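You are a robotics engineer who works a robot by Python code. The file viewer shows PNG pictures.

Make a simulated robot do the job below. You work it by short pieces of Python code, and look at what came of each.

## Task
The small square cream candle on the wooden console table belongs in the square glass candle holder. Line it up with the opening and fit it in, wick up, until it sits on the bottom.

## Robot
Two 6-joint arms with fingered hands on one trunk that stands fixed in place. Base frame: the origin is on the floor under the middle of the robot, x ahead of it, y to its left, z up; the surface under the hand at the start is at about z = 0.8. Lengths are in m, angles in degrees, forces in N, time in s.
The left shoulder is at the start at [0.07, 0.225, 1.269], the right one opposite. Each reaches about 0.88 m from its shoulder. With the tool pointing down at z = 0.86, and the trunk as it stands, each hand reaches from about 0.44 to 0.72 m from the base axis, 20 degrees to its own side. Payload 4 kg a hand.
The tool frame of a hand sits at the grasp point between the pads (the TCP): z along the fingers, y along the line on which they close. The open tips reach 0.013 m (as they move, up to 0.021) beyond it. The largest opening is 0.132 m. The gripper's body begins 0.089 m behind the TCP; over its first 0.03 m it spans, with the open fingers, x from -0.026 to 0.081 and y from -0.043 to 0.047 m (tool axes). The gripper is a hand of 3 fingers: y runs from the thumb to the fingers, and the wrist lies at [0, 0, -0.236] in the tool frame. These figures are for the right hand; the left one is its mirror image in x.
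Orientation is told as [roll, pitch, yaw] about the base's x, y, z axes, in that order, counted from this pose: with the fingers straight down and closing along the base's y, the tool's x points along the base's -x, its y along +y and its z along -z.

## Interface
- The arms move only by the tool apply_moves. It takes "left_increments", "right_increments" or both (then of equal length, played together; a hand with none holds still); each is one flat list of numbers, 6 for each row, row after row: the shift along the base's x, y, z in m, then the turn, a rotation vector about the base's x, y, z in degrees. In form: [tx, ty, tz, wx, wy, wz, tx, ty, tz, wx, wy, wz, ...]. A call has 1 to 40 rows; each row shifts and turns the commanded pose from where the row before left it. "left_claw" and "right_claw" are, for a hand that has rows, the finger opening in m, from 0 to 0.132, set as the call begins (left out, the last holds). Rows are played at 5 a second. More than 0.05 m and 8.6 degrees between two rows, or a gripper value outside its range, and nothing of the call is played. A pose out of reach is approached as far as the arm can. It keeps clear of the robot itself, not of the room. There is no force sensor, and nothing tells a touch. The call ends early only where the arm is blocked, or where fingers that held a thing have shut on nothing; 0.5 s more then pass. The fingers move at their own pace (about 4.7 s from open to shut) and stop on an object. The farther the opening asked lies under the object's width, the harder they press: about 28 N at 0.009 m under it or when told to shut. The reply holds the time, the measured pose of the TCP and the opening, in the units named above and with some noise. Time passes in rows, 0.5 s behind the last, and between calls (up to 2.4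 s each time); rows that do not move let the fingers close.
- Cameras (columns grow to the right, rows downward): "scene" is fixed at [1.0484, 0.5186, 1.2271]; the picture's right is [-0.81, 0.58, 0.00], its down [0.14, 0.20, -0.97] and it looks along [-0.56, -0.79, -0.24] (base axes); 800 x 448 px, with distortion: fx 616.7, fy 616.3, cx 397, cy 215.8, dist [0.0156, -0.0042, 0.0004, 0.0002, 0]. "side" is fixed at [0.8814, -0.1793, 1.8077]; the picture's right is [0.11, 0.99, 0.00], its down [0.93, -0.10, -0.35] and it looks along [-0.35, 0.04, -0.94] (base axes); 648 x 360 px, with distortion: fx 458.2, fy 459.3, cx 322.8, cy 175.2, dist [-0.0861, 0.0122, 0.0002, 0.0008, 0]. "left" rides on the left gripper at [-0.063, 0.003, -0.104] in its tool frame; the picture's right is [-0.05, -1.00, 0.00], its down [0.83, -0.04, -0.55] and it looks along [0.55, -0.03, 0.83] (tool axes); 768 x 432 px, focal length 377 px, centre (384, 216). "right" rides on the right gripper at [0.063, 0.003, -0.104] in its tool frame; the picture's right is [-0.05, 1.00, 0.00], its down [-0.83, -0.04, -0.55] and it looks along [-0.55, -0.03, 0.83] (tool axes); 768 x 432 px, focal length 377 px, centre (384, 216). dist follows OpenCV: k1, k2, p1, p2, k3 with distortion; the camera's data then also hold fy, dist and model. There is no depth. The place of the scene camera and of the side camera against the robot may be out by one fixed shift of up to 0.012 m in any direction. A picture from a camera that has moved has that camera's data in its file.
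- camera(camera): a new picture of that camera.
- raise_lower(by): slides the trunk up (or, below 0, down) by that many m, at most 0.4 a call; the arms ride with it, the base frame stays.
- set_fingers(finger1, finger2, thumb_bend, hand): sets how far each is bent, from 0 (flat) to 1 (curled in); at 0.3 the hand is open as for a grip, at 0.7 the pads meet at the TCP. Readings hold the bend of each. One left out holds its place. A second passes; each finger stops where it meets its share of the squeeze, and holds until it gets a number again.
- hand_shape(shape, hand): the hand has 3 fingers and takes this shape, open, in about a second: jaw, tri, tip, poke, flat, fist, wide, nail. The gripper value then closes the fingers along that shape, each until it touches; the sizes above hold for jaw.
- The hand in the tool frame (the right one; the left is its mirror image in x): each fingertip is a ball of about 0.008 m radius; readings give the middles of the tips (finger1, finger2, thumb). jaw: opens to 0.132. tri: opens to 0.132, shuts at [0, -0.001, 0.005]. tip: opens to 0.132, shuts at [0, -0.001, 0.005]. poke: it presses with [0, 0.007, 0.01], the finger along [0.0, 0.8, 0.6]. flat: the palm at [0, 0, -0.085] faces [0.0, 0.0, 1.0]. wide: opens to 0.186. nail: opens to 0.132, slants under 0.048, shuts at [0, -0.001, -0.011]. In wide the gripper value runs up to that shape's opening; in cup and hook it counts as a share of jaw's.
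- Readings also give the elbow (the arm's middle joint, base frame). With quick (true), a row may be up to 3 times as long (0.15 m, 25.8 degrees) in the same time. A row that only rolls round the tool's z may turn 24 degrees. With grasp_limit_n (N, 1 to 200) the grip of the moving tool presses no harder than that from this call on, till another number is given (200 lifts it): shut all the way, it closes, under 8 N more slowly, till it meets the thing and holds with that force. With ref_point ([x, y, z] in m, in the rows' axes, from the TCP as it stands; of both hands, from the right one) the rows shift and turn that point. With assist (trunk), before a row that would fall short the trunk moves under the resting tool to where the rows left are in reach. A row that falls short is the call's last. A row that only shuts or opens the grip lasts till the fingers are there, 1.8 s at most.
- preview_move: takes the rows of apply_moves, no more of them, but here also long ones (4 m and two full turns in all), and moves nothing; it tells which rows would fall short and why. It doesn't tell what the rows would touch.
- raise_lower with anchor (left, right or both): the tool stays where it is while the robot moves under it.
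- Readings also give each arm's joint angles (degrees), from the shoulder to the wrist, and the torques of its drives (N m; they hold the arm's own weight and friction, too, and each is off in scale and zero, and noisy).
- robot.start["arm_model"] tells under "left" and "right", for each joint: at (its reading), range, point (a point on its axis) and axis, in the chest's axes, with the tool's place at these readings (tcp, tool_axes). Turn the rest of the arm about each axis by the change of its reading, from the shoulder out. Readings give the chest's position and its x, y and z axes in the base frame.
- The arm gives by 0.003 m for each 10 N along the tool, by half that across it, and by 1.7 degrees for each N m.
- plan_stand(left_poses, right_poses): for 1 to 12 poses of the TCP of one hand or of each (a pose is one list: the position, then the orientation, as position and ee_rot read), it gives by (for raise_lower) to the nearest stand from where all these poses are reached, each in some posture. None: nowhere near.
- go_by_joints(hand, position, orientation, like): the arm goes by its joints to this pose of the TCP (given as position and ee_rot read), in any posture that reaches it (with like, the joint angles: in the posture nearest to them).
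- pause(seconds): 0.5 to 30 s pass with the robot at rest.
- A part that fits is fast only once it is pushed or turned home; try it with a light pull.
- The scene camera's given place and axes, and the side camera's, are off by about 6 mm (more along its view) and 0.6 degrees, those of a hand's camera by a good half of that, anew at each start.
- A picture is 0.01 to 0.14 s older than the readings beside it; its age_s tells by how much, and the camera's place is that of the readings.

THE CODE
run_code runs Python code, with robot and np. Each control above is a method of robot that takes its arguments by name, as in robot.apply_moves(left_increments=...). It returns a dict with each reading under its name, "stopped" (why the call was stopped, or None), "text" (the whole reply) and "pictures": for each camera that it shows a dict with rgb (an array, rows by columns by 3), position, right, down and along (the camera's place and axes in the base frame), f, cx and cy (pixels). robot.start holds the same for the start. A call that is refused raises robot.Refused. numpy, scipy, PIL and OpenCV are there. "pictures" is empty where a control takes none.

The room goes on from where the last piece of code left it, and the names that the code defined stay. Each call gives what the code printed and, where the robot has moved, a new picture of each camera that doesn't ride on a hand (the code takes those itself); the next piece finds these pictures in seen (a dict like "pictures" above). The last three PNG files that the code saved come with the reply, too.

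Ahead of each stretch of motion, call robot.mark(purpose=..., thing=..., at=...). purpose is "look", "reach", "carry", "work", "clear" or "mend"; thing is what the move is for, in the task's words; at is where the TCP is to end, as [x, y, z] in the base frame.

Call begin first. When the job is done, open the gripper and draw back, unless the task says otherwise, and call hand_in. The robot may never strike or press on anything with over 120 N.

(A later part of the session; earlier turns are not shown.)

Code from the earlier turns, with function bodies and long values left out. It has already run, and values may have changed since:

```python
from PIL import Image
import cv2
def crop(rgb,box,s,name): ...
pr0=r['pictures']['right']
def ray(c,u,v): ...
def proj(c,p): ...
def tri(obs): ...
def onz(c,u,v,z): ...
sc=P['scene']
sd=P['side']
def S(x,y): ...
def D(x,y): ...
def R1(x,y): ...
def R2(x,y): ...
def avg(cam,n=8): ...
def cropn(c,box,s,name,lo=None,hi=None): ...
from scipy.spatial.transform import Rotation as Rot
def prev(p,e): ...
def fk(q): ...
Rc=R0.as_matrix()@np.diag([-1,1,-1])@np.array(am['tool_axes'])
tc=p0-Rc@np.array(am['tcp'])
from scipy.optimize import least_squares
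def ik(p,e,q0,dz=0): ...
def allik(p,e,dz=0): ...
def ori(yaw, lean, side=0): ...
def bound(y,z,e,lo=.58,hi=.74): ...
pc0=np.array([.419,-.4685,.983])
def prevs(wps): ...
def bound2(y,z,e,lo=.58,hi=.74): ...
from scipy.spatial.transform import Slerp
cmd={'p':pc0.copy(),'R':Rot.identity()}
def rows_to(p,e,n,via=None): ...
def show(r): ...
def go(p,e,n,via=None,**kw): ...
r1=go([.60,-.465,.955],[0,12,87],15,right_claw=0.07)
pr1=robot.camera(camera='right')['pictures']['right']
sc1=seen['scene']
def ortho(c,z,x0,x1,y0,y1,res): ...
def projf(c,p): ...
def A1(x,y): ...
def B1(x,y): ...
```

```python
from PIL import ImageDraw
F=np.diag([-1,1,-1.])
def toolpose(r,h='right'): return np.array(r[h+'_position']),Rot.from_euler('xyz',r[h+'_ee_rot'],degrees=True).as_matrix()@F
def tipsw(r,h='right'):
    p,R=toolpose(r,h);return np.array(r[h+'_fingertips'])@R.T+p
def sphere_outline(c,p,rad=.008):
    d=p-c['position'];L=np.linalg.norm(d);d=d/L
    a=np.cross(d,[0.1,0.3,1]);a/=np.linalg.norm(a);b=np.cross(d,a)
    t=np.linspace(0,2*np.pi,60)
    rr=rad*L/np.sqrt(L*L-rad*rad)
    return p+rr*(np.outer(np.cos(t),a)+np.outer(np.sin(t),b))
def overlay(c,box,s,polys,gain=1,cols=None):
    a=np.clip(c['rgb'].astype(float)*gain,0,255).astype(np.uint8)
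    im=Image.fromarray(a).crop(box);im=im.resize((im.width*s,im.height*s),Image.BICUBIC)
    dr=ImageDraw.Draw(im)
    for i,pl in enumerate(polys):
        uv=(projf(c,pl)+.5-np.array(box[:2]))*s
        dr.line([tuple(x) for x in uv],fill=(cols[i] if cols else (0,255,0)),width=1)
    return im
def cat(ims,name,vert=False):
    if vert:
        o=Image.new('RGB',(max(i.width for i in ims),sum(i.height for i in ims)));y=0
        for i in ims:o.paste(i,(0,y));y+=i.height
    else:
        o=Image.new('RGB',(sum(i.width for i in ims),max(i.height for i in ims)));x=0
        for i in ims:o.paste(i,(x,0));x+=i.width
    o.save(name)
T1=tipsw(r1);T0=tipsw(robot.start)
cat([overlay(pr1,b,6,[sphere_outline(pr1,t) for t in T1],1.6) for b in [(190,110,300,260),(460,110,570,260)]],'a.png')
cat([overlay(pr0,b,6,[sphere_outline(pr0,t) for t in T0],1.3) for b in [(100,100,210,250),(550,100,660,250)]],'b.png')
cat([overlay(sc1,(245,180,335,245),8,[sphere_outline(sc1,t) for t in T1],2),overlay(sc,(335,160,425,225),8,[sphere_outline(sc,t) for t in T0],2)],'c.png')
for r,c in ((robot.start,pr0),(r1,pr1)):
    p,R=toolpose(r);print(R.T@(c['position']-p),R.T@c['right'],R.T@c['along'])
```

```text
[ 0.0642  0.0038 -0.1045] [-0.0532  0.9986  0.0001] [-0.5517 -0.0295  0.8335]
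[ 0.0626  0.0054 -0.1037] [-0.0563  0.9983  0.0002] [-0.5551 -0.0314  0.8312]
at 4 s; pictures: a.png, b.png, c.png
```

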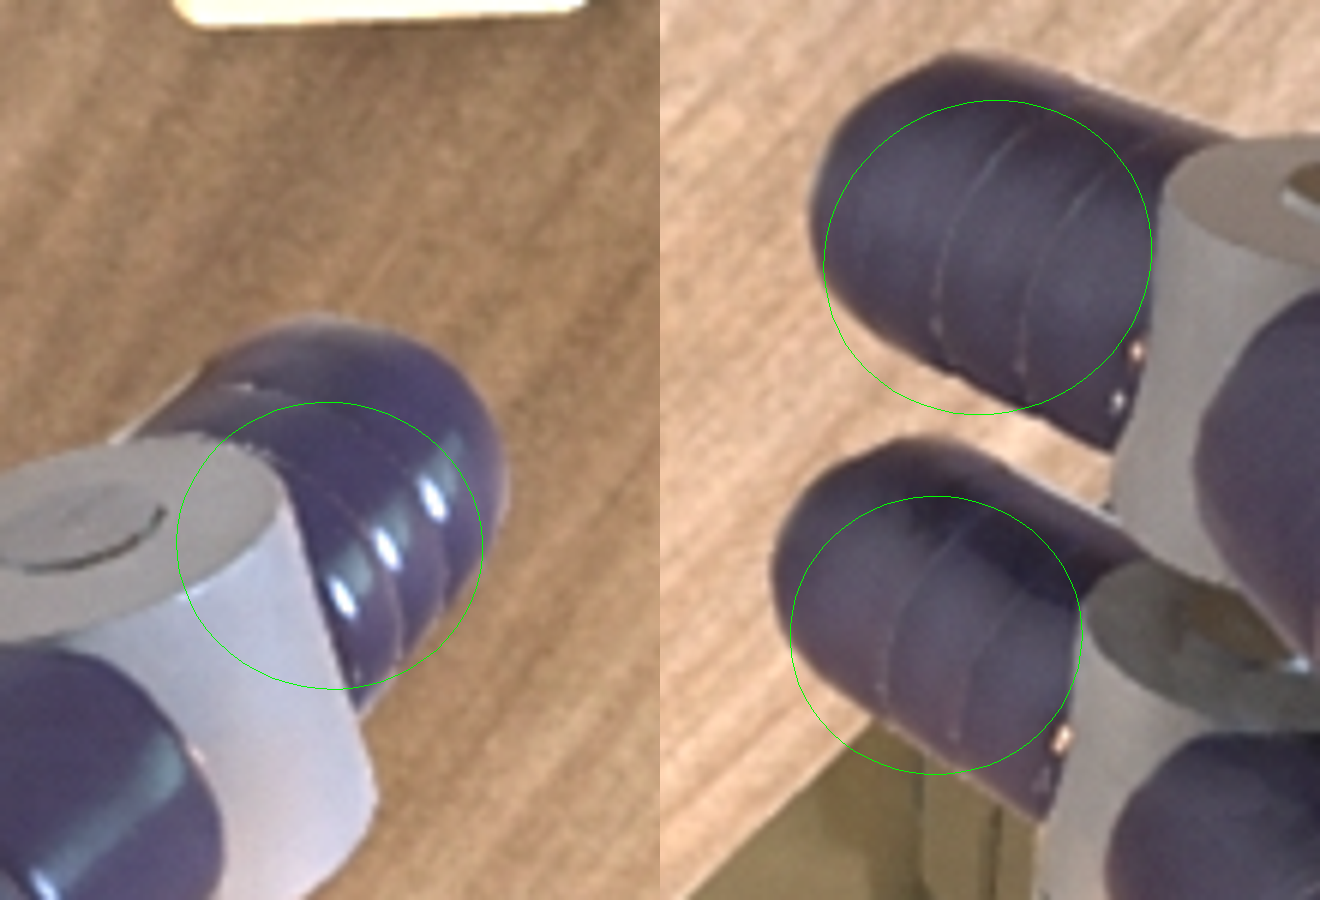

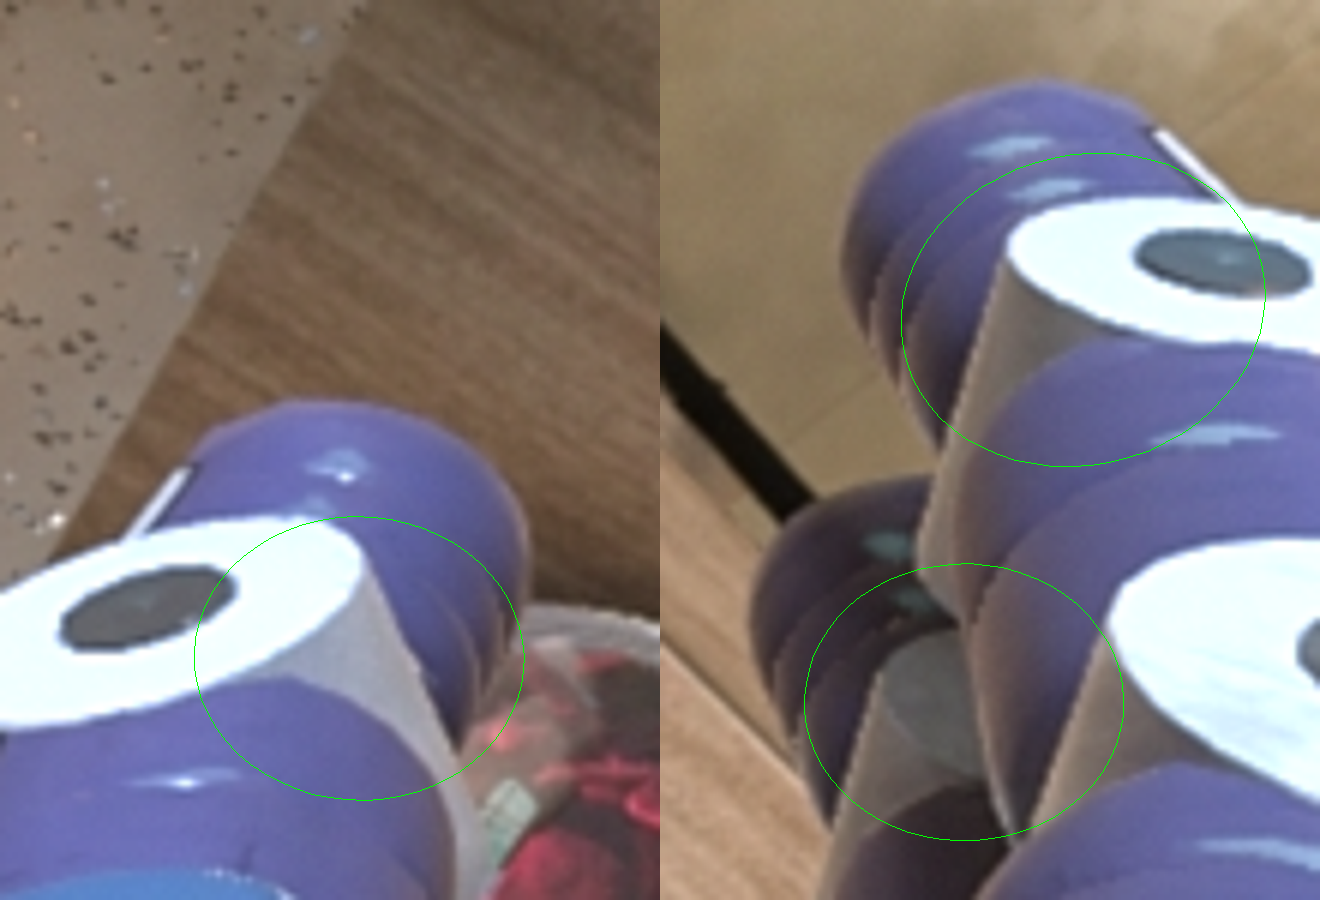

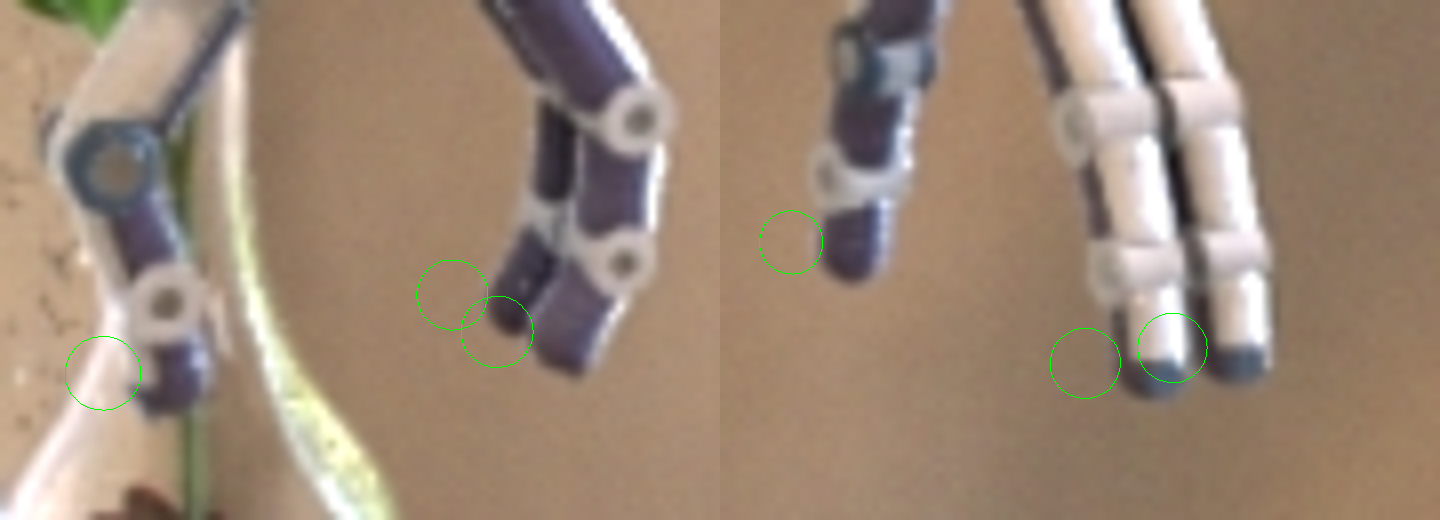

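```python
a,R,_=fk(np.array(r1['right_joint angles']));print(Rc@a+tc,Rot.from_matrix(Rc@R@F).as_euler('xyz',degrees=True))
cmd['p']=np.array([.600,-.465,.9555]);cmd['R']=Rot.from_euler('xyz',[1.0,8.5,87.1],degrees=True)
def prevs(wps):
    p=cmd['p'];R=cmd['R'];d=[]
    for w,e in wps:
        Rn=Rot.from_euler('xyz',e,degrees=True)
        d+=list(np.array(w)-p)+list((Rn*R.inv()).as_rotvec(degrees=True));p=np.array(w);R=Rn
    return robot.preview_move(right_increments=[float(x) for x in d])['text']
for e in ([0,12,87],[0,14,87],[0,16,87],[0,18,87],[-3,14,87],[3,14,87],[-5,12,87]):
    for z in (1.0,1.05,1.10,1.15):
        x=bound2(-.498,z,e,.62,.72)
        q,err=ik(np.array([x,-.498,z]),e,np.array([112,29,0,47,161,57,70-e[2]]))
        print(e,z,round(x,3),q.round(1))
```

```text
[ 0.6    -0.4633  0.9566] [ 0.9966  8.5091 87.1915]
[0, 12, 87] 1.0 0.668 [109.5  22.8   0.   41.3 159.3  63.5 -10. ]
[0, 12, 87] 1.05 0.673 [113.1  22.5   0.   38.7 158.9  69.3 -11.1]
[0, 12, 87] 1.1 0.672 [117.3  22.4   0.   37.4 158.1  74.6 -12. ]
[0, 12, 87] 1.15 0.665 [121.6  22.2   0.   36.3 157.   79.8 -13. ]
[0, 14, 87] 1.0 0.675 [108.   21.7   0.   38.8 158.3  64.3  -8.9]
[0, 14, 87] 1.05 0.676 [112.6  21.6   0.   38.4 157.3  69.1  -9.8]
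[0, 14, 87] 1.1 0.675 [116.9  21.5   0.   37.2 156.5  74.3 -10.9]
[0, 14, 87] 1.15 0.668 [121.2  21.4   0.   36.2 155.5  79.3 -12. ]
[0, 16, 87] 1.0 0.676 [107.9  20.9   0.   39.3 156.2  63.7  -7.1]
[0, 16, 87] 1.05 0.678 [112.7  20.9   0.   39.1 155.3  68.4  -8.1]
[0, 16, 87] 1.1 0.676 [117.   20.8   0.   38.  154.6  73.5  -9.4]
[0, 16, 87] 1.15 0.668 [122.1  20.8   0.   38.3 153.4  78.  -10.4]
[0, 18, 87] 1.0 0.678 [107.8  20.1   0.   39.8 154.1  63.3  -5.3]
[0, 18, 87] 1.05 0.679 [112.6  20.1   0.   39.6 153.4  67.9  -6.5]
[0, 18, 87] 1.1 0.679 [116.4  19.9   0.   37.6 153.1  73.3  -8.2]
[0, 18, 87] 1.15 0.673 [120.9  19.8   0.   37.  152.2  78.1  -9.7]
[-3, 14, 87] 1.0 0.686 [108.5  21.7   0.   39.9 158.5  60.8  -8.8]
[-3, 14, 87] 1.05 0.689 [112.6  21.6   0.   38.5 157.9  66.1  -9.9]
[-3, 14, 87] 1.1 0.687 [116.9  21.4   0.   37.3 157.1  71.3 -11. ]
[-3, 14, 87] 1.15 0.681 [121.3  21.3   0.   36.3 156.2  76.3 -12.1]
[3, 14, 87] 1.0 0.662 [107.9  21.7   0.   38.7 157.8  67.2  -8.8]
[3, 14, 87] 1.05 0.662 [113.2  21.8   0.   39.4 156.4  71.6  -9.4]
[3, 14, 87] 1.1 0.662 [116.8  21.6   0.   37.1 155.9  77.2 -10.8]
[3, 14, 87] 1.15 0.654 [121.8  21.6   0.   37.3 154.6  81.8 -11.7]
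[-5, 12, 87] 1.0 0.686 [110.6  23.1   0.   43.5 159.6  57.5  -9.9]
[-5, 12, 87] 1.05 0.69 [114.4  22.7   0.   41.2 159.2  63.3 -10.9]
[-5, 12, 87] 1.1 0.692 [117.5  22.3   0.   37.9 159.1  69.4 -12.2]
[-5, 12, 87] 1.15 0.686 [121.9  22.2   0.   36.8 158.1  74.6 -13.1]
at 4 s; pictures: scene, side
```

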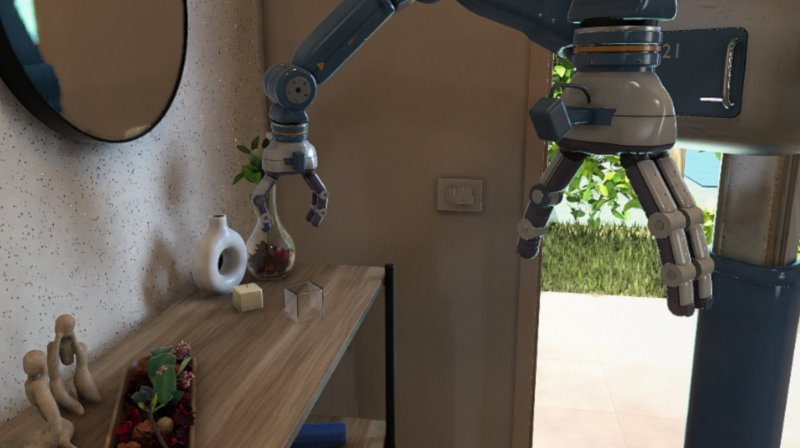

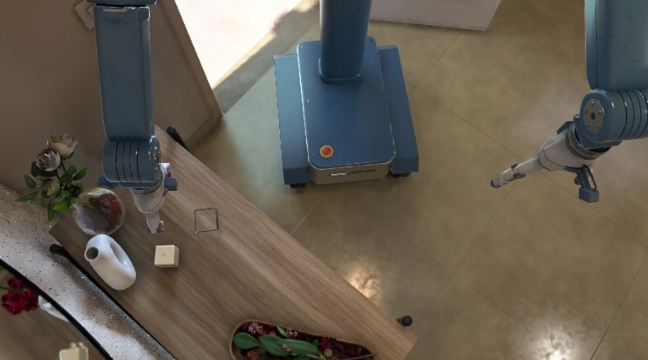

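```python
robot.mark(purpose='reach',thing='square cream candle',at=[0.676,-0.498,0.83])
r2=robot.raise_lower(by=-0.19,anchor='right');show(r2)
print(r2['text'])
pr2=robot.camera(camera='right')['pictures']['right']
Image.fromarray(pr2['rgb']).save('c.png')
print({a:b for a,b in pr2.items() if a!='rgb'})
print(robot.preview_move(right_increments=[0]*6)['text'])
```

```text
stopped None
clock 7.7
right_position [0.6005, -0.4644, 0.9566]
right_ee_rot [1.2, 8.7, 87.1]
right_gripper_width 0.0703
right_bend [0.49, 0.49, 0.49]
right_fingertips [[0.0116, 0.0428, 0.0047], [-0.012, 0.0431, 0.0049], [-0.0007, -0.0449, 0.0044]]
right_joint angles [139.6, 25.6, 0.0, 67.5, 150.4, 69.6, -4.0]
right_joint torques [13.98, -5.34, -0.45, -7.69, -0.13, -0.35, -0.16]
chest position [0.02, -0.0, 1.0799]
chest axes [[0.9998, 0.0, -0.0191], [0.0, 1.0, 0.0001], [0.0191, -0.0001, 0.9998]]
clock: 7.7
left_position: [0.6584, 0.2249, 0.8788]
left_ee_rot: [0.0, 0.2, 0.0]
left_gripper_width: 0.132
left_shape: jaw
left_bend: [0.3, 0.3, 0.3]
left_fingertips: [[-0.0119, 0.0737, 0.0053], [0.0119, 0.0742, 0.0053], [-0.0004, -0.0743, 0.0051]]
left_joint angles: [127.4, 0.0, 0.0, 65.7, 0.0, -60.8, 90.0]
left_joint torques: [15.82, 0.01, 2.1, -6.27, 0.29, 0.25, -0.04]
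left_elbow: [0.3418, 0.2249, 1.2496]
right_position: [0.6005, -0.4644, 0.9566]
right_ee_rot: [1.2, 8.7, 87.1]
right_gripper_width: 0.0703
right_shape: jaw
right_bend: [0.49, 0.49, 0.49]
right_fingertips: [[0.0116, 0.0428, 0.0047], [-0.012, 0.0431, 0.0049], [-0.0007, -0.0449, 0.0044]]
right_joint angles: [139.6, 25.6, 0.0, 67.5, 150.4, 69.6, -4.0]
right_joint torques: [13.98, -5.34, -0.45, -7.69, -0.13, -0.35, -0.16]
right_elbow: [0.2812, -0.364, 1.2813]
trunk travel left (down, up): [-0.612, 0.228]
chest position: [0.02, -0.0, 1.0799]
chest axes: [[0.9998, 0.0, -0.0191], [0.0, 1.0, 0.0001], [0.0191, -0.0001, 0.9998]]
{'position': array([ 0.5954, -0.5104,  1.0689]), 'right': array([-0.9943,  0.1052,  0.0124]), 'down': array([0.1005, 0.9002, 0.4236]), 'along': array([ 0.0335,  0.4225, -0.9057]), 'f': 377.4, 'cx': 384.0, 'cy': 216.0, 'age_s': 0.069}
every row is in reach
right fingertips at the last pose, as now bent (base frame): [[0.556, -0.474, 0.953], [0.557, -0.451, 0.949], [0.643, -0.467, 0.951]]
at 8 s; pictures: scene, side, c.png
```

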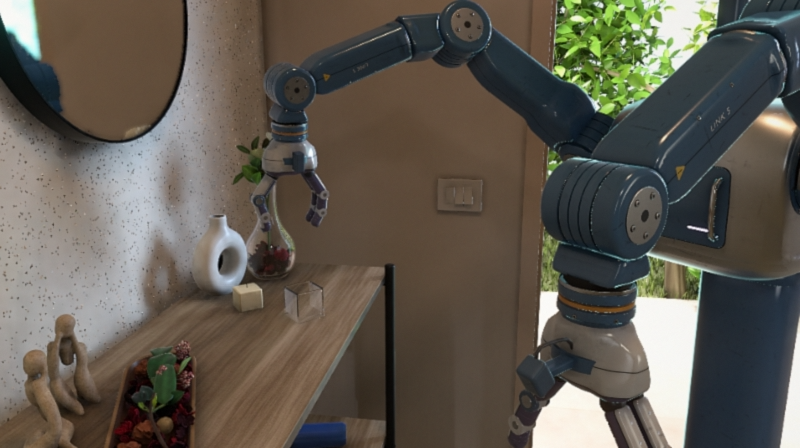

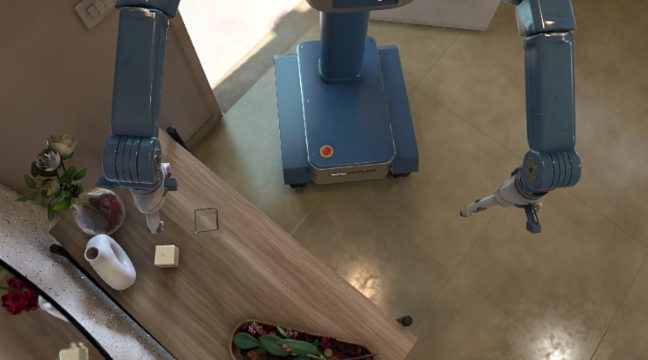

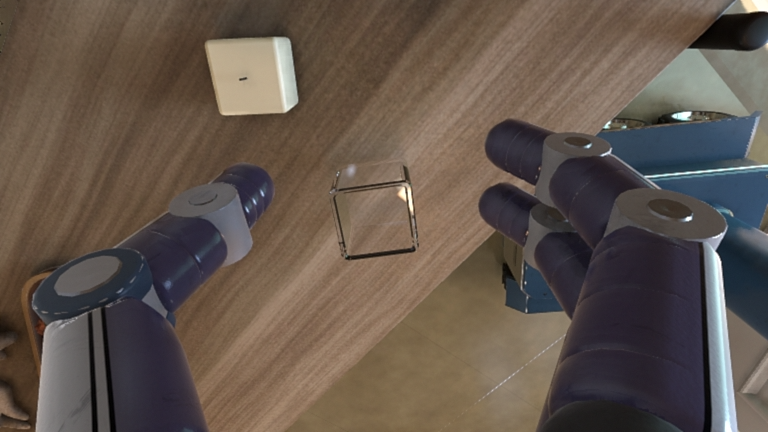

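```python
sc2=seen['scene'];sd2=seen['side']
cmd['p']=np.array([.600,-.4645,.956]);cmd['R']=Rot.from_euler('xyz',[1.1,8.6,87.1],degrees=True)
for e in ([0,14,87],[-2,14,87],[-3,13,87],[-3,14,87],[-3,15,87],[-4,13,87],[-4,14,87],[-5,12,87]):
    for z in (.828,.88):
        x=bound2(-.498,z,e,.65,.72)
        q,err=ik(np.array([x+.004,-.498,z]),e,np.array([112,29,0,47,161,57,70-e[2]]),-.189)
        print(e,z,round(x,4),q.round(1),prevs([([.56,-.498,z],e),([x+.003,-.498,z],e)])[:130])
```

```text
[0, 14, 87] 0.828 0.6763 [107.8  21.3   0.   35.3 159.   67.4 -10. ] right hand would fall short: row 2 (row 2: joint 4 at its end (1 is at the shoulder); short by 0.006 m and 0.0 degrees; no clear p
[0, 14, 87] 0.88 0.6763 [112.6  21.3   0.   34.9 157.9  72.4 -10.9] right hand would fall short: row 2 (row 2: joint 4 at its end (1 is at the shoulder); short by 0.006 m and 0.0 degrees; no clear p
[-2, 14, 87] 0.828 0.6839 [108.   21.3   0.   35.9 159.2  65.2 -10. ] right hand would fall short: row 2 (row 2: joint 4 at its end (1 is at the shoulder); short by 0.006 m and 0.0 degrees; no clear p
[-2, 14, 87] 0.88 0.685 [112.4  21.2   0.   34.6 158.4  70.6 -11. ] right hand would fall short: row 2 (row 2: joint 4 at its end (1 is at the shoulder); short by 0.005 m and 0.0 degrees; no clear p
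[-3, 13, 87] 0.828 0.685 [108.9  21.9   0.   37.3 160.   63.8 -10.5] right hand would fall short: row 2 (row 2: joint 4 at its end (1 is at the shoulder); short by 0.006 m and 0.0 degrees; another po
[-3, 13, 87] 0.88 0.6872 [112.8  21.6   0.   35.1 159.4  69.5 -11.6] right hand would fall short: row 2 (row 2: joint 4 at its end (1 is at the shoulder); short by 0.006 m and 0.0 degrees; no clear p
[-3, 14, 87] 0.828 0.6883 [107.9  21.3   0.   35.7 159.5  64.3 -10.1] right hand would fall short: row 2 (row 2: joint 4 at its end (1 is at the shoulder); short by 0.006 m and 0.0 degrees; no clear p
[-3, 14, 87] 0.88 0.6883 [112.8  21.2   0.   35.3 158.4  69.3 -10.9] right hand would fall short: row 2 (row 2: joint 4 at its end (1 is at the shoulder); short by 0.005 m and 0.0 degrees; no clear p
[-3, 15, 87] 0.828 0.6894 [107.8  20.9   0.   35.8 158.5  64.1  -9.2] right hand would fall short: row 2 (row 2: joint 4 at its end (1 is at the shoulder); short by 0.005 m and 0.0 degrees; no clear p
[-3, 15, 87] 0.88 0.6894 [112.7  20.8   0.   35.5 157.5  69.  -10.2] right hand would fall short: row 2 (row 2: joint 4 at its end (1 is at the shoulder); short by 0.005 m and 0.0 degrees; no clear p
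[-4, 13, 87] 0.828 0.6883 [109.2  21.9   0.   37.9 160.   62.5 -10.4] right hand would fall short: row 2 (row 2: joint 4 at its end (1 is at the shoulder); short by 0.006 m and 0.0 degrees; another po
[-4, 13, 87] 0.88 0.6905 [113.2  21.7   0.   35.8 159.4  68.2 -11.5] right hand would fall short: row 2 (row 2: joint 4 at its end (1 is at the shoulder); short by 0.005 m and 0.0 degrees; no clear p
[-4, 14, 87] 0.828 0.6916 [108.3  21.3   0.   36.4 159.5  63.  -10. ] right hand would fall short: row 2 (row 2: joint 4 at its end (1 is at the shoulder); short by 0.006 m and 0.0 degrees; no clear p
[-4, 14, 87] 0.88 0.6927 [112.7  21.2   0.   35.2 158.7  68.3 -11. ] right hand would fall short: row 2 (row 2: joint 4 at its end (1 is at the shoulder); short by 0.005 m and 0.0 degrees; no clear p
[-5, 12, 87] 0.828 0.6883 [110.4  22.6   0.   39.9 160.5  60.8 -10.9] right hand would fall short: row 2 (row 2: joint 4 at its end (1 is at the shoulder); short by 0.007 m and 0.0 degrees; another po
[-5, 12, 87] 0.88 0.6916 [114.   22.2   0.   37.1 160.1  66.9 -12. ] right hand would fall short: row 2 (row 2: joint 4 at its end (1 is at the shoulder); short by 0.007 m and 0.0 degrees; another po
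at 8 s; pictures: scene, side
```

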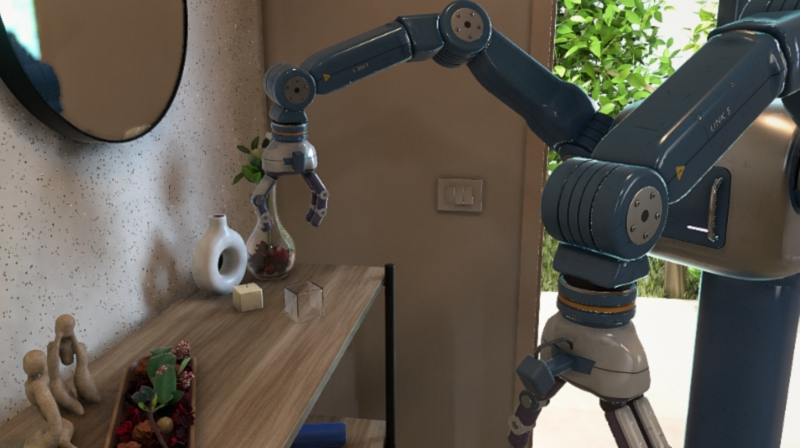

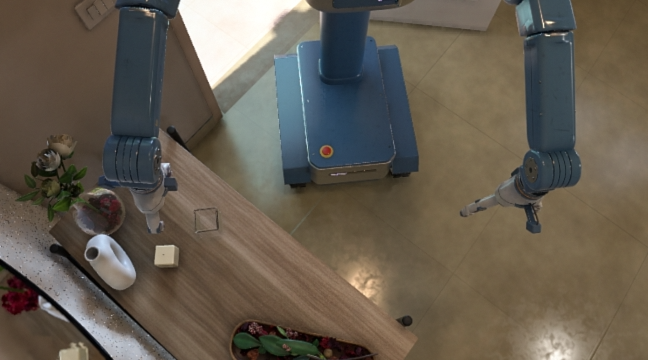

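```python
EG=[-2.8,13,86.0]
print(prevs([([.675,-.497,.868],EG)]))
r3=go([.675,-.497,.868],EG,9,via=[[.672,-.495,.93]])
pr3=robot.camera(camera='right')['pictures']['right']
Image.fromarray(pr3['rgb']).resize((1536,864),Image.BICUBIC).save('c.png')
print({a:b for a,b in pr3.items() if a!='rgb'})
```

```text
every row is in reach
right fingertips at the last pose, as now bent (base frame): [[0.631, -0.507, 0.863], [0.633, -0.484, 0.858], [0.718, -0.5, 0.866]]
stopped None
clock 9.8
right_position [0.6756, -0.4963, 0.8688]
right_ee_rot [-2.4, 12.9, 86.1]
right_gripper_width 0.0703
right_bend [0.49, 0.49, 0.49]
right_fingertips [[0.0116, 0.0428, 0.0047], [-0.012, 0.0431, 0.0049], [-0.0007, -0.0449, 0.0044]]
right_joint angles [115.8, 22.1, 0.0, 42.8, 157.1, 65.8, -8.4]
right_joint torques [18.21, -3.33, 0.22, -7.97, -0.18, -0.48, -0.14]
chest position [0.02, 0.0001, 1.0799]
chest axes [[0.9998, 0.0, -0.0192], [0.0, 1.0, 0.0], [0.0192, 0.0, 0.9998]]
{'position': array([ 0.666 , -0.5334,  0.9824]), 'right': array([-0.9926,  0.1094, -0.0522]), 'down': array([0.084 , 0.9313, 0.3544]), 'along': array([ 0.0874,  0.3474, -0.9336]), 'f': 377.4, 'cx': 384.0, 'cy': 216.0, 'age_s': 0.088}
at 10 s; pictures: scene, side, c.png
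```

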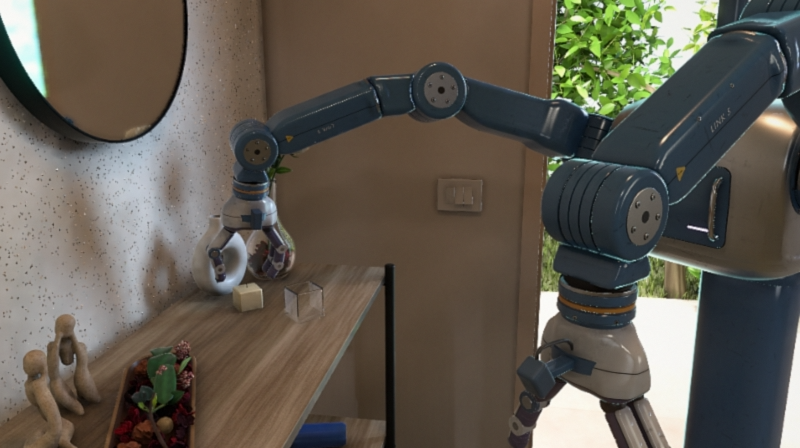

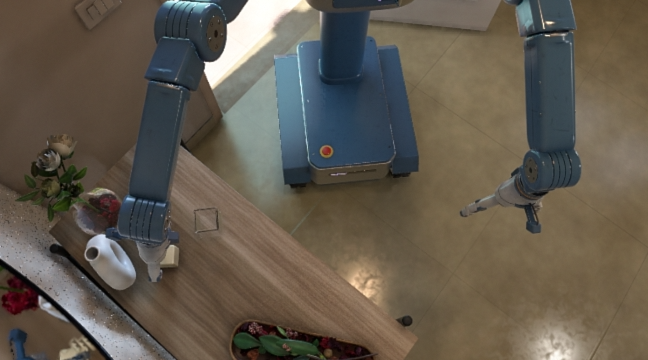

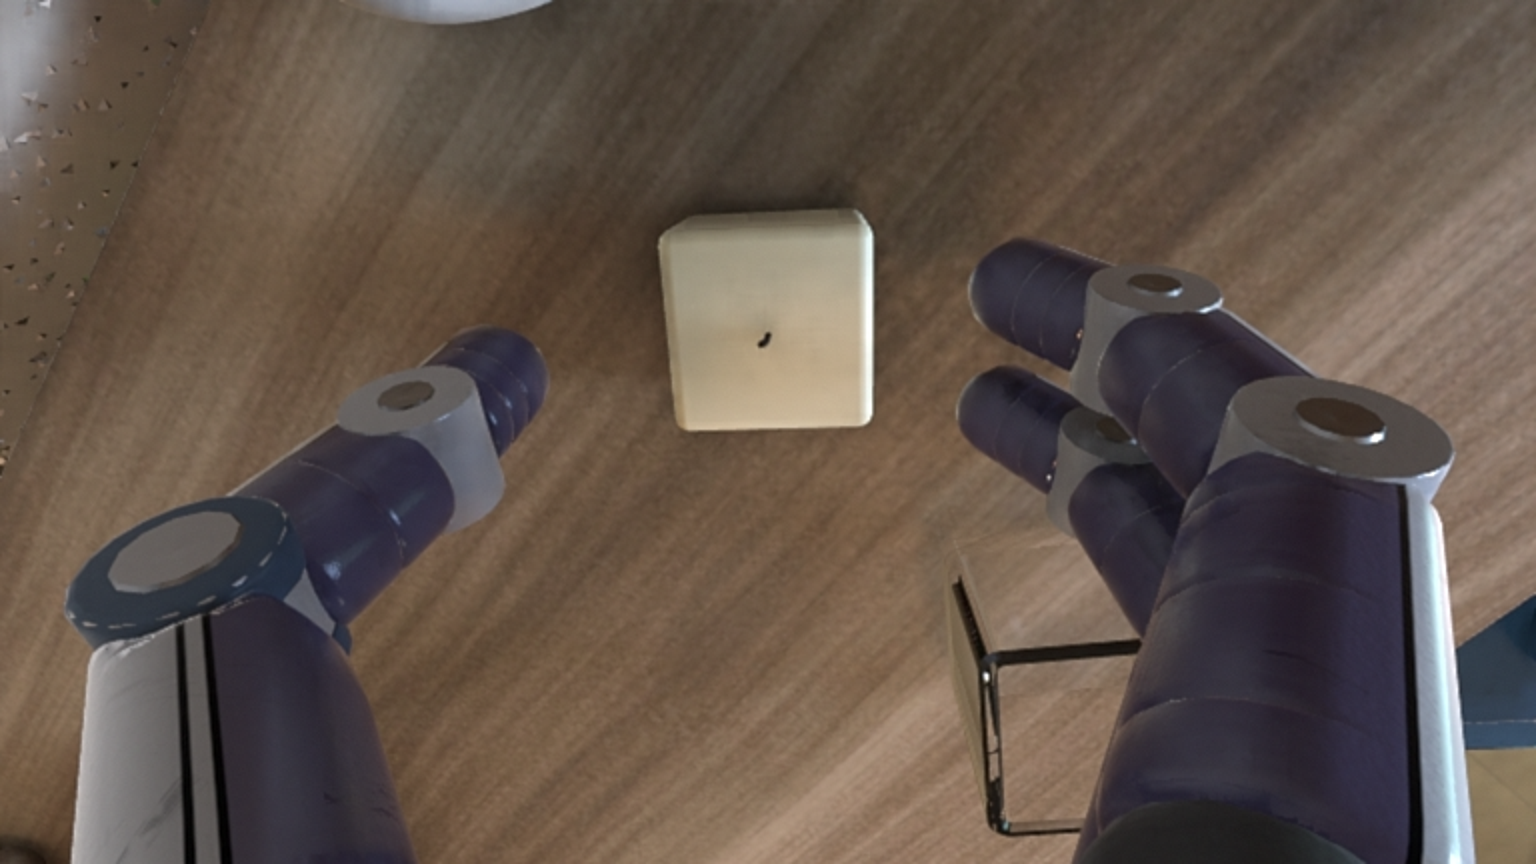

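```python
sc3=seen['scene'];sd3=seen['side']
from scipy.ndimage import map_coordinates, gaussian_filter
from scipy.spatial import ConvexHull
def adj(c,x):
    M=np.stack([c['right'],c['down'],c['along']],1)
    U,_,Vt=np.linalg.svd(M);M=U@Vt
    M2=M@Rot.from_rotvec(np.radians(x[3:6])).as_matrix()
    d=dict(c);d['position']=c['position']+M@(np.array(x[:3])*1e-3);d['right'],d['down'],d['along']=M2.T
    return d
SG=np.array([[i,j,k] for i in(-1,1) for j in(-1,1) for k in(-1,1)],float)
RR=.002
def core(top,R,w,h,rr=RR):
    return (SG*[w/2-rr,w/2-rr,h/2-rr]+[0,0,-h/2])@R.T+top
def rays(c,uv):
    K=np.array([[c['f'],0,c['cx']],[0,c.get('fy',c['f']),c['cy']],[0,0,1]])
    xy=cv2.undistortPoints(np.array(uv,float).reshape(-1,1,2),K,np.array(c.get('dist',np.zeros(5)),float))[:,0]
    r=c['along']+xy[:,:1]*c['right']+xy[:,1:]*c['down']
    return r/np.linalg.norm(r,axis=1,keepdims=True)
def find_edges(c,V,search=4,mask=None,rr=RR,minl=6,thr=6):
    uv=projf(c,V);hv=ConvexHull(uv).vertices;cen=uv.mean(0)
    g=(c['rgb'].astype(float)/255)[:,:,1]**1.5*255
    out=[]
    for a,b in zip(hv,np.roll(hv,-1)):
        L=np.linalg.norm(uv[b]-uv[a])
        if L<minl: continue
        t=(uv[b]-uv[a])/L;n=np.array([t[1],-t[0]])
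        if n@(uv[a]-cen)<0:n=-n
        P_=[]
        for s in np.linspace(.1,.9,int(np.clip(L/4,3,14))):
            p3=V[a]*(1-s)+V[b]*s
            q=projf(c,p3)[0]+n*rr*c['f']/((p3-c['position'])@c['along'])
            if mask is not None and mask(q): continue
            o=np.arange(-search,search+.01,.1)
            pr=np.mean([map_coordinates(g,[q[1]+o*n[1]+k*t[1],q[0]+o*n[0]+k*t[0]],order=3,prefilter=False) for k in(-1,0,1)],0)
            d=-np.gradient(pr,o);i=d.argmax()
            if 2<i<len(o)-3 and d[i]>thr: P_.append(q+o[i]*n)
        if P_: out.append((a,b,np.array(P_)))
    return out
def edge_res(c,V,E,rr=RR):
    res=[];cen=V.mean(0)
    for a,b,uv in E:
        r=rays(c,uv);e=V[b]-V[a];n=np.cross(r,e);n/=np.linalg.norm(n,axis=1,keepdims=True)
        sg=np.sign(n@(cen-c['position']))
        d=sg*(n@(V[a]-c['position']))-rr
        res.append(d*c['f']/np.linalg.norm((V[a]+V[b])/2-c['position']))
    return np.concatenate(res)
def Rz(a):return Rot.from_euler('z',a,degrees=True).as_matrix()
def drawE(c,E,box,s,extra=[]):
    im=overlay(c,box,s,extra);dr=ImageDraw.Draw(im)
    for a,b,uv in E:
        for q in (uv+.5-box[:2])*s: dr.ellipse([q[0]-2,q[1]-2,q[0]+2,q[1]+2],fill=(255,0,0))
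    return im
def selffit(c,wick,its=(4,2.5),mask=None):
    top=onz(c,*wick,.828)
    x=np.r_[top,-3.3,.035]
    for s in its:
        E=find_edges(c,core(x[:3],Rz(x[3]),.0425,x[4]),s,mask)
        f=lambda x:np.r_[edge_res(c,core(x[:3],Rz(x[3]),.0425,x[4]),E),(x[2]-.828)/.03,(x[4]-.035)/.005]
        so=least_squares(f,x,loss='soft_l1',f_scale=.3,x_scale=[.001,.001,.001,1,.001]);x=so.x
    print(x,np.std(so.fun));return E
views={'p0':pr0,'p1':pr1,'p2':pr2,'p3':pr3,'sc':sc2,'sd':sd2}
wk={'p0':(365.5,336.6),'p1':(245.4,76.8),'p2':(246,77.8),'p3':(383.5,167),'sc':(246.5,287),'sd':(163.5,254)}
EC={k:selffit(views[k],wk[k]) for k in views}
cat([drawE(views[k],EC[k],b,s) for k,b,s in [('p0',(335,285,400,360),7),('p1',(195,25,310,125),5),('p3',(315,90,450,230),4)]],'a.png')
cat([drawE(views[k],EC[k],b,s) for k,b,s in [('sc',(225,275,270,320),12),('sd',(147,237,187,277),13)]],'b.png')
overlay(sc3,(200,225,335,330),8,[],1.7).save('c.png')
```

```text
[ 0.6759 -0.4979  0.8269 -3.5693  0.0367] 0.13330085827017865
[ 0.6758 -0.4987  0.8302 -3.7985  0.0366] 0.13630352955648592
[ 0.6759 -0.4983  0.8305 -3.7162  0.0367] 0.1335988583310455
[ 0.6779 -0.4986  0.8311 -3.5539  0.0382] 0.1727796793692315
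[ 0.6568 -0.5038  0.8293 -1.9401  0.0355] 0.4287746689412381
[ 0.6362 -0.5431  0.7138 -4.0154  0.0336] 1.0456790098682236
at 10 s; pictures: a.png, b.png, c.png
```

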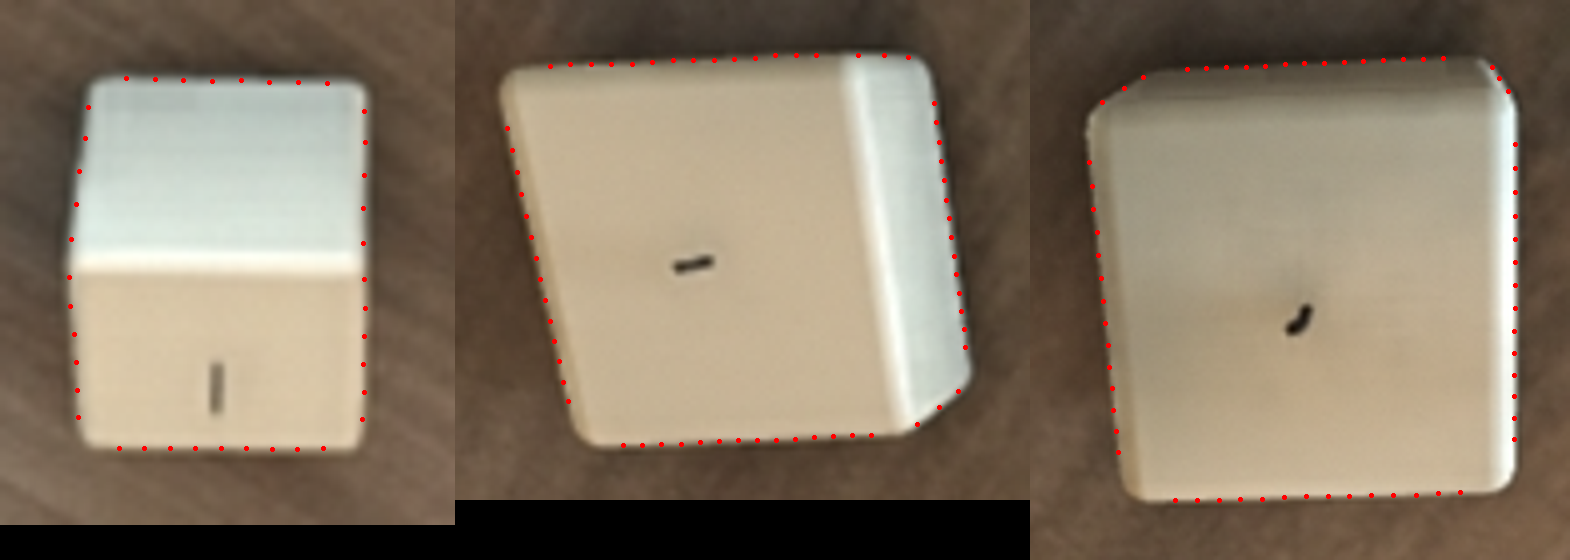

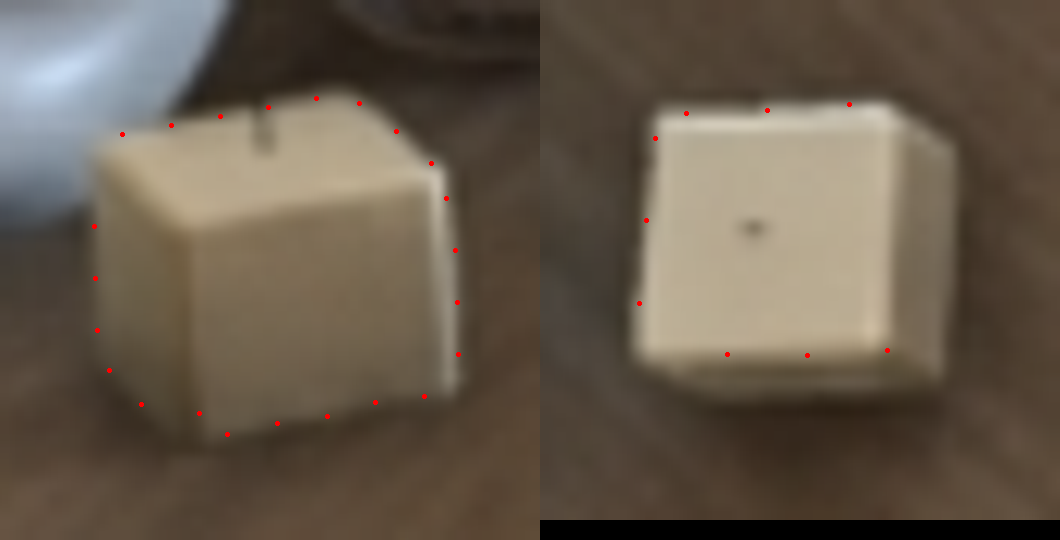

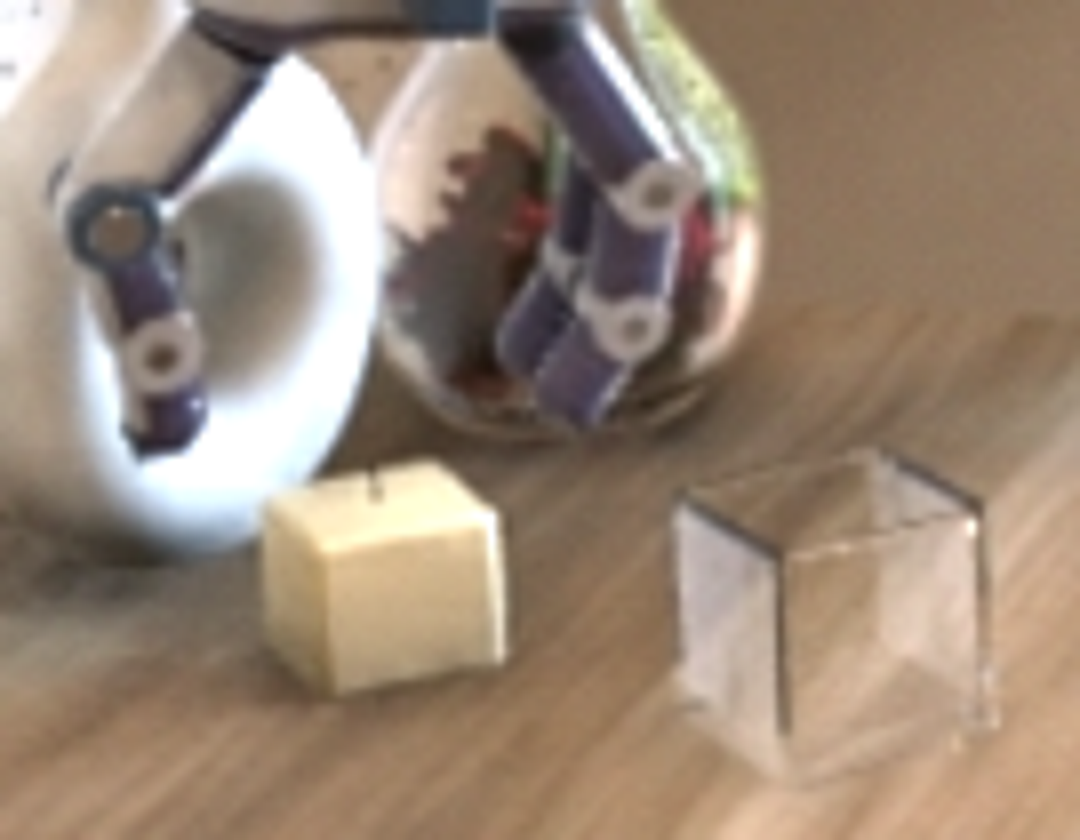

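```python
def px(box,s,pts_):return np.array(pts_,float)/s+np.array(box[:2])-.5
# nominal camera in tool frame
offs=[];Ms=[]
for r,c in ((robot.start,pr0),(r1,pr1),(r2,pr2),(r3,pr3)):
    p,R=toolpose(r);offs.append(R.T@(c['position']-p));Ms.append(R.T@np.stack([c['right'],c['down'],c['along']],1))
print(np.array(offs))
U,_,Vt=np.linalg.svd(np.mean(Ms,0));Mn=U@Vt
camT=dict(position=np.array([.063,.0033,-.104]),right=Mn[:,0],down=Mn[:,1],along=Mn[:,2],f=377.4,cx=384.,cy=216.)
def cam_from_tool(ct,p,R):
    d=dict(ct);d['position']=p+R@ct['position']
    for k in('right','down','along'):d[k]=R@ct[k]
    return d
def fused(r,c):
    p,R=toolpose(r)
    M=np.stack([c['right'],c['down'],c['along']],1);R2=M@Mn.T
    U,_,Vt=np.linalg.svd(R+R2);Rm=U@Vt
    return (p+c['position']-Rm@camT['position'])/2,Rm
TP={'p0':fused(robot.start,pr0),'p1':fused(r1,pr1),'p2':fused(r2,pr2),'p3':fused(r3,pr3)}
discH=px((0,0),2,[(405,395),(173,552),(1155,284),(1340,417)])
discS={'p3':px((200,225),8,[(162,353),(117,229),(634,327),(658,194)]),'p1':px((245,180),8,[(166,301),(116,172),(624,263),(640,119)])}
Tt=np.array(r3['right_fingertips'])
tipH=projf(pr1,T1)+np.array([[-2,-8],[-3,-9],[2,-11]])
tipS=px((200,225),8,[(530,345),(570,392),(168,415)])
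# rim mid-line corners order (+x,-y),(+x,+y),(-x,+y),(-x,-y)
HC={'p0':px((420,230),10,[(195,880),(745,845),(782,440),(195,478)]),
    'p1':px((320,150),9,[(92,376),(215,965),(868,882),(790,283)]),
    'sc':px((275,270),16,[(152,262),(362,392),(768,298),(550,178)]),
    'sd':px((185,197),20,[(195,267),(218,710),(658,648),(632,215)])}
HP3=px((0,0),2,[(988,659),(997,831)])
CS=np.array([[1,-1,0],[1,1,0],[-1,1,0],[-1,-1,0]],float)
def unpack(x):
    o={};i=0
    for k,n in [('ch',6),('sc',6),('sd',6),('can',7),('hol',5),('disc',12)]+[(k,6) for k in TP]:
        o[k]=x[i:i+n];i+=n
    return o
def tp(o,k):
    p,R=TP[k];return p+o[k][:3]*1e-3,Rot.from_rotvec(np.radians(o[k][3:])).as_matrix()@R
def resid(x,verbose=False):
    o=unpack(x);res={}
    ct=adj(camT,o['ch']);C={k:cam_from_tool(ct,*tp(o,k)) for k in TP};C['sc']=adj(sc,o['sc']);C['sd']=adj(sd,o['sd'])
    res['pri']=np.r_[o['ch']/[2.5,2.5,3,.3,.3,.3],o['sc']/[8,8,10,.5,.5,.5],o['sd']/[8,8,10,.5,.5,.5],np.concatenate([o[k]/[.4,.4,.4,.1,.1,.1] for k in TP]),o['can'][6]/.2]
    cn=o['can'];top=cn[:3]*1e-3;V=core(top,Rz(cn[3]),cn[4]*1e-3,cn[5]*1e-3)
    for k in TP:
        if k in EC: res['e'+k]=(edge_res(C[k],V,EC[k])+cn[6])/.5
    res['wick']=np.r_[(projf(C['sc'],top)[0]-px((225,275),12,(264,152))),(projf(C['sd'],top+[0,0,.004])[0]-px((147,237),13,(213,228)))]/.3
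    h=o['hol'];H=CS@Rz(h[3]).T*h[4]/2e3+h[:3]*1e-3
    for k in HC: res['h'+k]=(projf(C[k],H)-HC[k]).ravel()/.4
    res['hp3']=(projf(C['p3'],H[:2])-HP3).ravel()/.5
    Dd=o['disc'].reshape(4,3)*1e-3
    res['dH']=(projf(ct,Dd)-discH).ravel()/1.
    res['dp']=(Dd[:,0]-[.0105,.012,.0215,.0225])/.002
    for k in discS:
        p,R=tp(o,k);res['d'+k]=(projf(C['sc'],(Dd*[-1,1,1])@R.T+p)-discS[k]).ravel()/.3
    res['tH']=(projf(ct,Tt)-tipH).ravel()/3.
    p,R=tp(o,'p3');res['tS']=(projf(C['sc'],Tt@R.T+p)-tipS).ravel()/.7
    if verbose:
        for k in res:print(k,np.sqrt(np.mean(res[k]**2)).round(2),res[k].round(1) if len(res[k])<9 else '')
    return np.concatenate(list(res.values()))
x0=np.r_[np.zeros(18),677,-498,829,-3.6,42.5,37,0,610,-402,843,1.5,50,10,-50,-15,12,-58,-40,21,55,-15,22,58,-40,np.zeros(6*len(TP))]
so=least_squares(resid,x0);resid(so.x,True);o=unpack(so.x)
sg=unpack(np.sqrt(np.diag(np.linalg.inv(so.jac.T@so.jac))))
for k in o:print(k,o[k].round(2),'+-',sg[k].round(2))
```

```text
[[ 0.0642  0.0038 -0.1045]
 [ 0.0626  0.0054 -0.1037]
 [ 0.0627  0.0049 -0.1039]
 [ 0.0621  0.0028 -0.1025]]
pri 3.75 
ep0 0.55 
ep1 0.36 
ep2 0.3 
ep3 0.46 
wick 11.41 [  0.4   2.1   1.8 -22.6]
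hp0 3.25 [-0.2 -2.1 -6.1  2.3 -0.1  4.5  4.3  0. ]
hp1 4.39 [ 7.1 -2.9  0.3 -3.7 -6.5  3.4  2.6  4.6]
hsc 1.24 [ 1.1 -0.2 -2.2 -0.2 -2.3  0.4  0.7 -0.3]
hsd 32.82 [ -0.4  53.1  45.6   1.8  -1.4 -37.6 -46.3  12.6]
hp3 4.58 [ 8.5  1.  -2.1 -2.3]
dH 0.46 [-0.6  0.8 -0.1  0.1 -0.3 -0.4 -0.4 -0.6]
dp 1.53 [-0.7 -1.  -1.9 -2.1]
dp3 0.75 [ 0.7  0.6  0.3  0.8  0.1 -0.7  0.6 -1.4]
dp1 0.47 [ 0.7  0.8 -0.1 -0.6  0.4  0.1  0.3 -0.2]
tH 1.19 [-1.6 -1.  -0.8 -0.4 -1.8  0.9]
tS 1.18 [-0.7 -1.7 -1.1 -1.1 -1.6 -0.2]
ch [ 4.11  3.67 -0.75  0.05 -0.29  0.59] +- [0.58 0.46 0.72 0.1  0.13 0.15]
sc [-12.7    2.84   3.45   0.14  -0.04   0.05] +- [4.79 5.22 3.85 0.27 0.25 0.17]
sd [  59.65    5.15 -100.79    3.3    -2.36   -8.88] +- [6.02 6.14 6.66 0.32 0.32 0.31]
can [ 672.81 -496.62  834.71   -4.19   42.3    36.15    0.14] +- [0.51 0.43 0.82 0.2  0.25 0.4  0.13]
hol [ 608.69 -401.81  850.92   -1.16   47.31] +- [0.42 0.36 0.77 0.22 0.18]
disc [  9.17 -47.3  -15.52  10.07 -58.56 -47.56  17.78  56.15 -11.86  18.24
  59.06 -45.96] +- [0.52 0.54 0.81 0.52 0.61 0.78 0.64 0.63 1.02 0.77 0.8  1.05]
p0 [ 0.8   0.25  0.09  0.21  0.04 -0.24] +- [0.38 0.38 0.36 0.09 0.09 0.09]
p1 [ 0.37  0.55  0.13 -0.01 -0.04 -0.2 ] +- [0.28 0.28 0.3  0.09 0.08 0.08]
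p2 [ 0.3   0.1  -0.09  0.02 -0.06  0.04] +- [0.31 0.29 0.33 0.09 0.09 0.09]
p3 [-1.58 -1.01 -0.26 -0.03 -0.08  0.24] +- [0.33 0.31 0.31 0.09 0.09 0.08]
at 10 s; pictures: none, as the robot has not moved
```

```python
HC['sd']=px((185,197),20,[(218,710),(658,648),(632,215),(195,267)])
so=least_squares(resid,x0);resid(so.x,True);o=unpack(so.x)
sg=unpack(np.sqrt(np.diag(np.linalg.inv(so.jac.T@so.jac))))
for k in o:print(k,o[k].round(2),'+-',sg[k].round(2))
```

```text
pri 0.61 
ep0 0.35 
ep1 0.3 
ep2 0.27 
ep3 0.35 
wick 0.57 [ 0.3 -0.5  0.9  0.4]
hp0 0.66 [ 0.8 -0.2 -1.   0.9 -0.1  0.7 -0.6  0.3]
hp1 1.25 [ 0.5 -0.2  2.3  1.2 -1.   2.   0.2 -0.5]
hsc 0.67 [-0.8  1.1  0.2  0.9  0.1  0.  -1.  -0.3]
hsd 0.66 [-1.4 -0.4  0.5  0.2  0.5 -0.4 -0.8  0.1]
hp3 0.58 [-0.4 -0.2  0.1 -1.1]
dH 0.26 [-0.4  0.4  0.1 -0.3 -0.  -0.2 -0.  -0.2]
dp 0.87 [-0.7 -1.  -0.9 -0.9]
dp3 0.29 [ 0.4  0.3 -0.   0.4  0.1 -0.   0.3 -0.4]
dp1 0.44 [ 0.5  0.5 -0.2 -1.  -0.  -0.1 -0.2 -0. ]
tH 0.36 [-0.7 -0.3 -0.3 -0.2  0.2  0.1]
tS 0.47 [ 0.3 -1.  -0.3 -0.4 -0.1  0.3]
ch [ 2.59  3.32 -2.87 -0.24 -0.14 -0.18] +- [0.59 0.47 0.73 0.1  0.13 0.15]
sc [-5.    4.53 -8.34  0.31 -0.38 -0.03] +- [4.85 5.26 3.88 0.27 0.25 0.17]
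sd [ 1.63  2.83 -0.95 -0.05  0.09 -0.63] +- [5.76 5.87 5.89 0.33 0.34 0.3 ]
can [ 675.05 -495.92  836.59   -3.51   42.15   36.25   -0.01] +- [0.52 0.43 0.82 0.2  0.25 0.4  0.13]
hol [ 609.33 -400.88  850.79    2.2    49.19] +- [0.42 0.36 0.78 0.21 0.19]
disc [  9.16 -49.06 -16.72  10.03 -60.34 -49.11  19.71  54.46 -13.99  20.7
  57.11 -48.36] +- [0.53 0.55 0.82 0.53 0.62 0.78 0.64 0.63 1.02 0.76 0.8  1.04]
p0 [ 0.22 -0.07  0.15  0.05 -0.03 -0.05] +- [0.38 0.38 0.36 0.09 0.09 0.09]
p1 [ 0.05  0.02  0.43  0.01 -0.04  0.03] +- [0.28 0.28 0.3  0.09 0.08 0.08]
p2 [ 0.22 -0.01 -0.03 -0.01 -0.03  0.03] +- [0.31 0.29 0.34 0.09 0.09 0.09]
p3 [-0.52  0.05 -0.55 -0.04 -0.01 -0.02] +- [0.33 0.31 0.31 0.09 0.09 0.08]
at 10 s; pictures: none, as the robot has not moved
```

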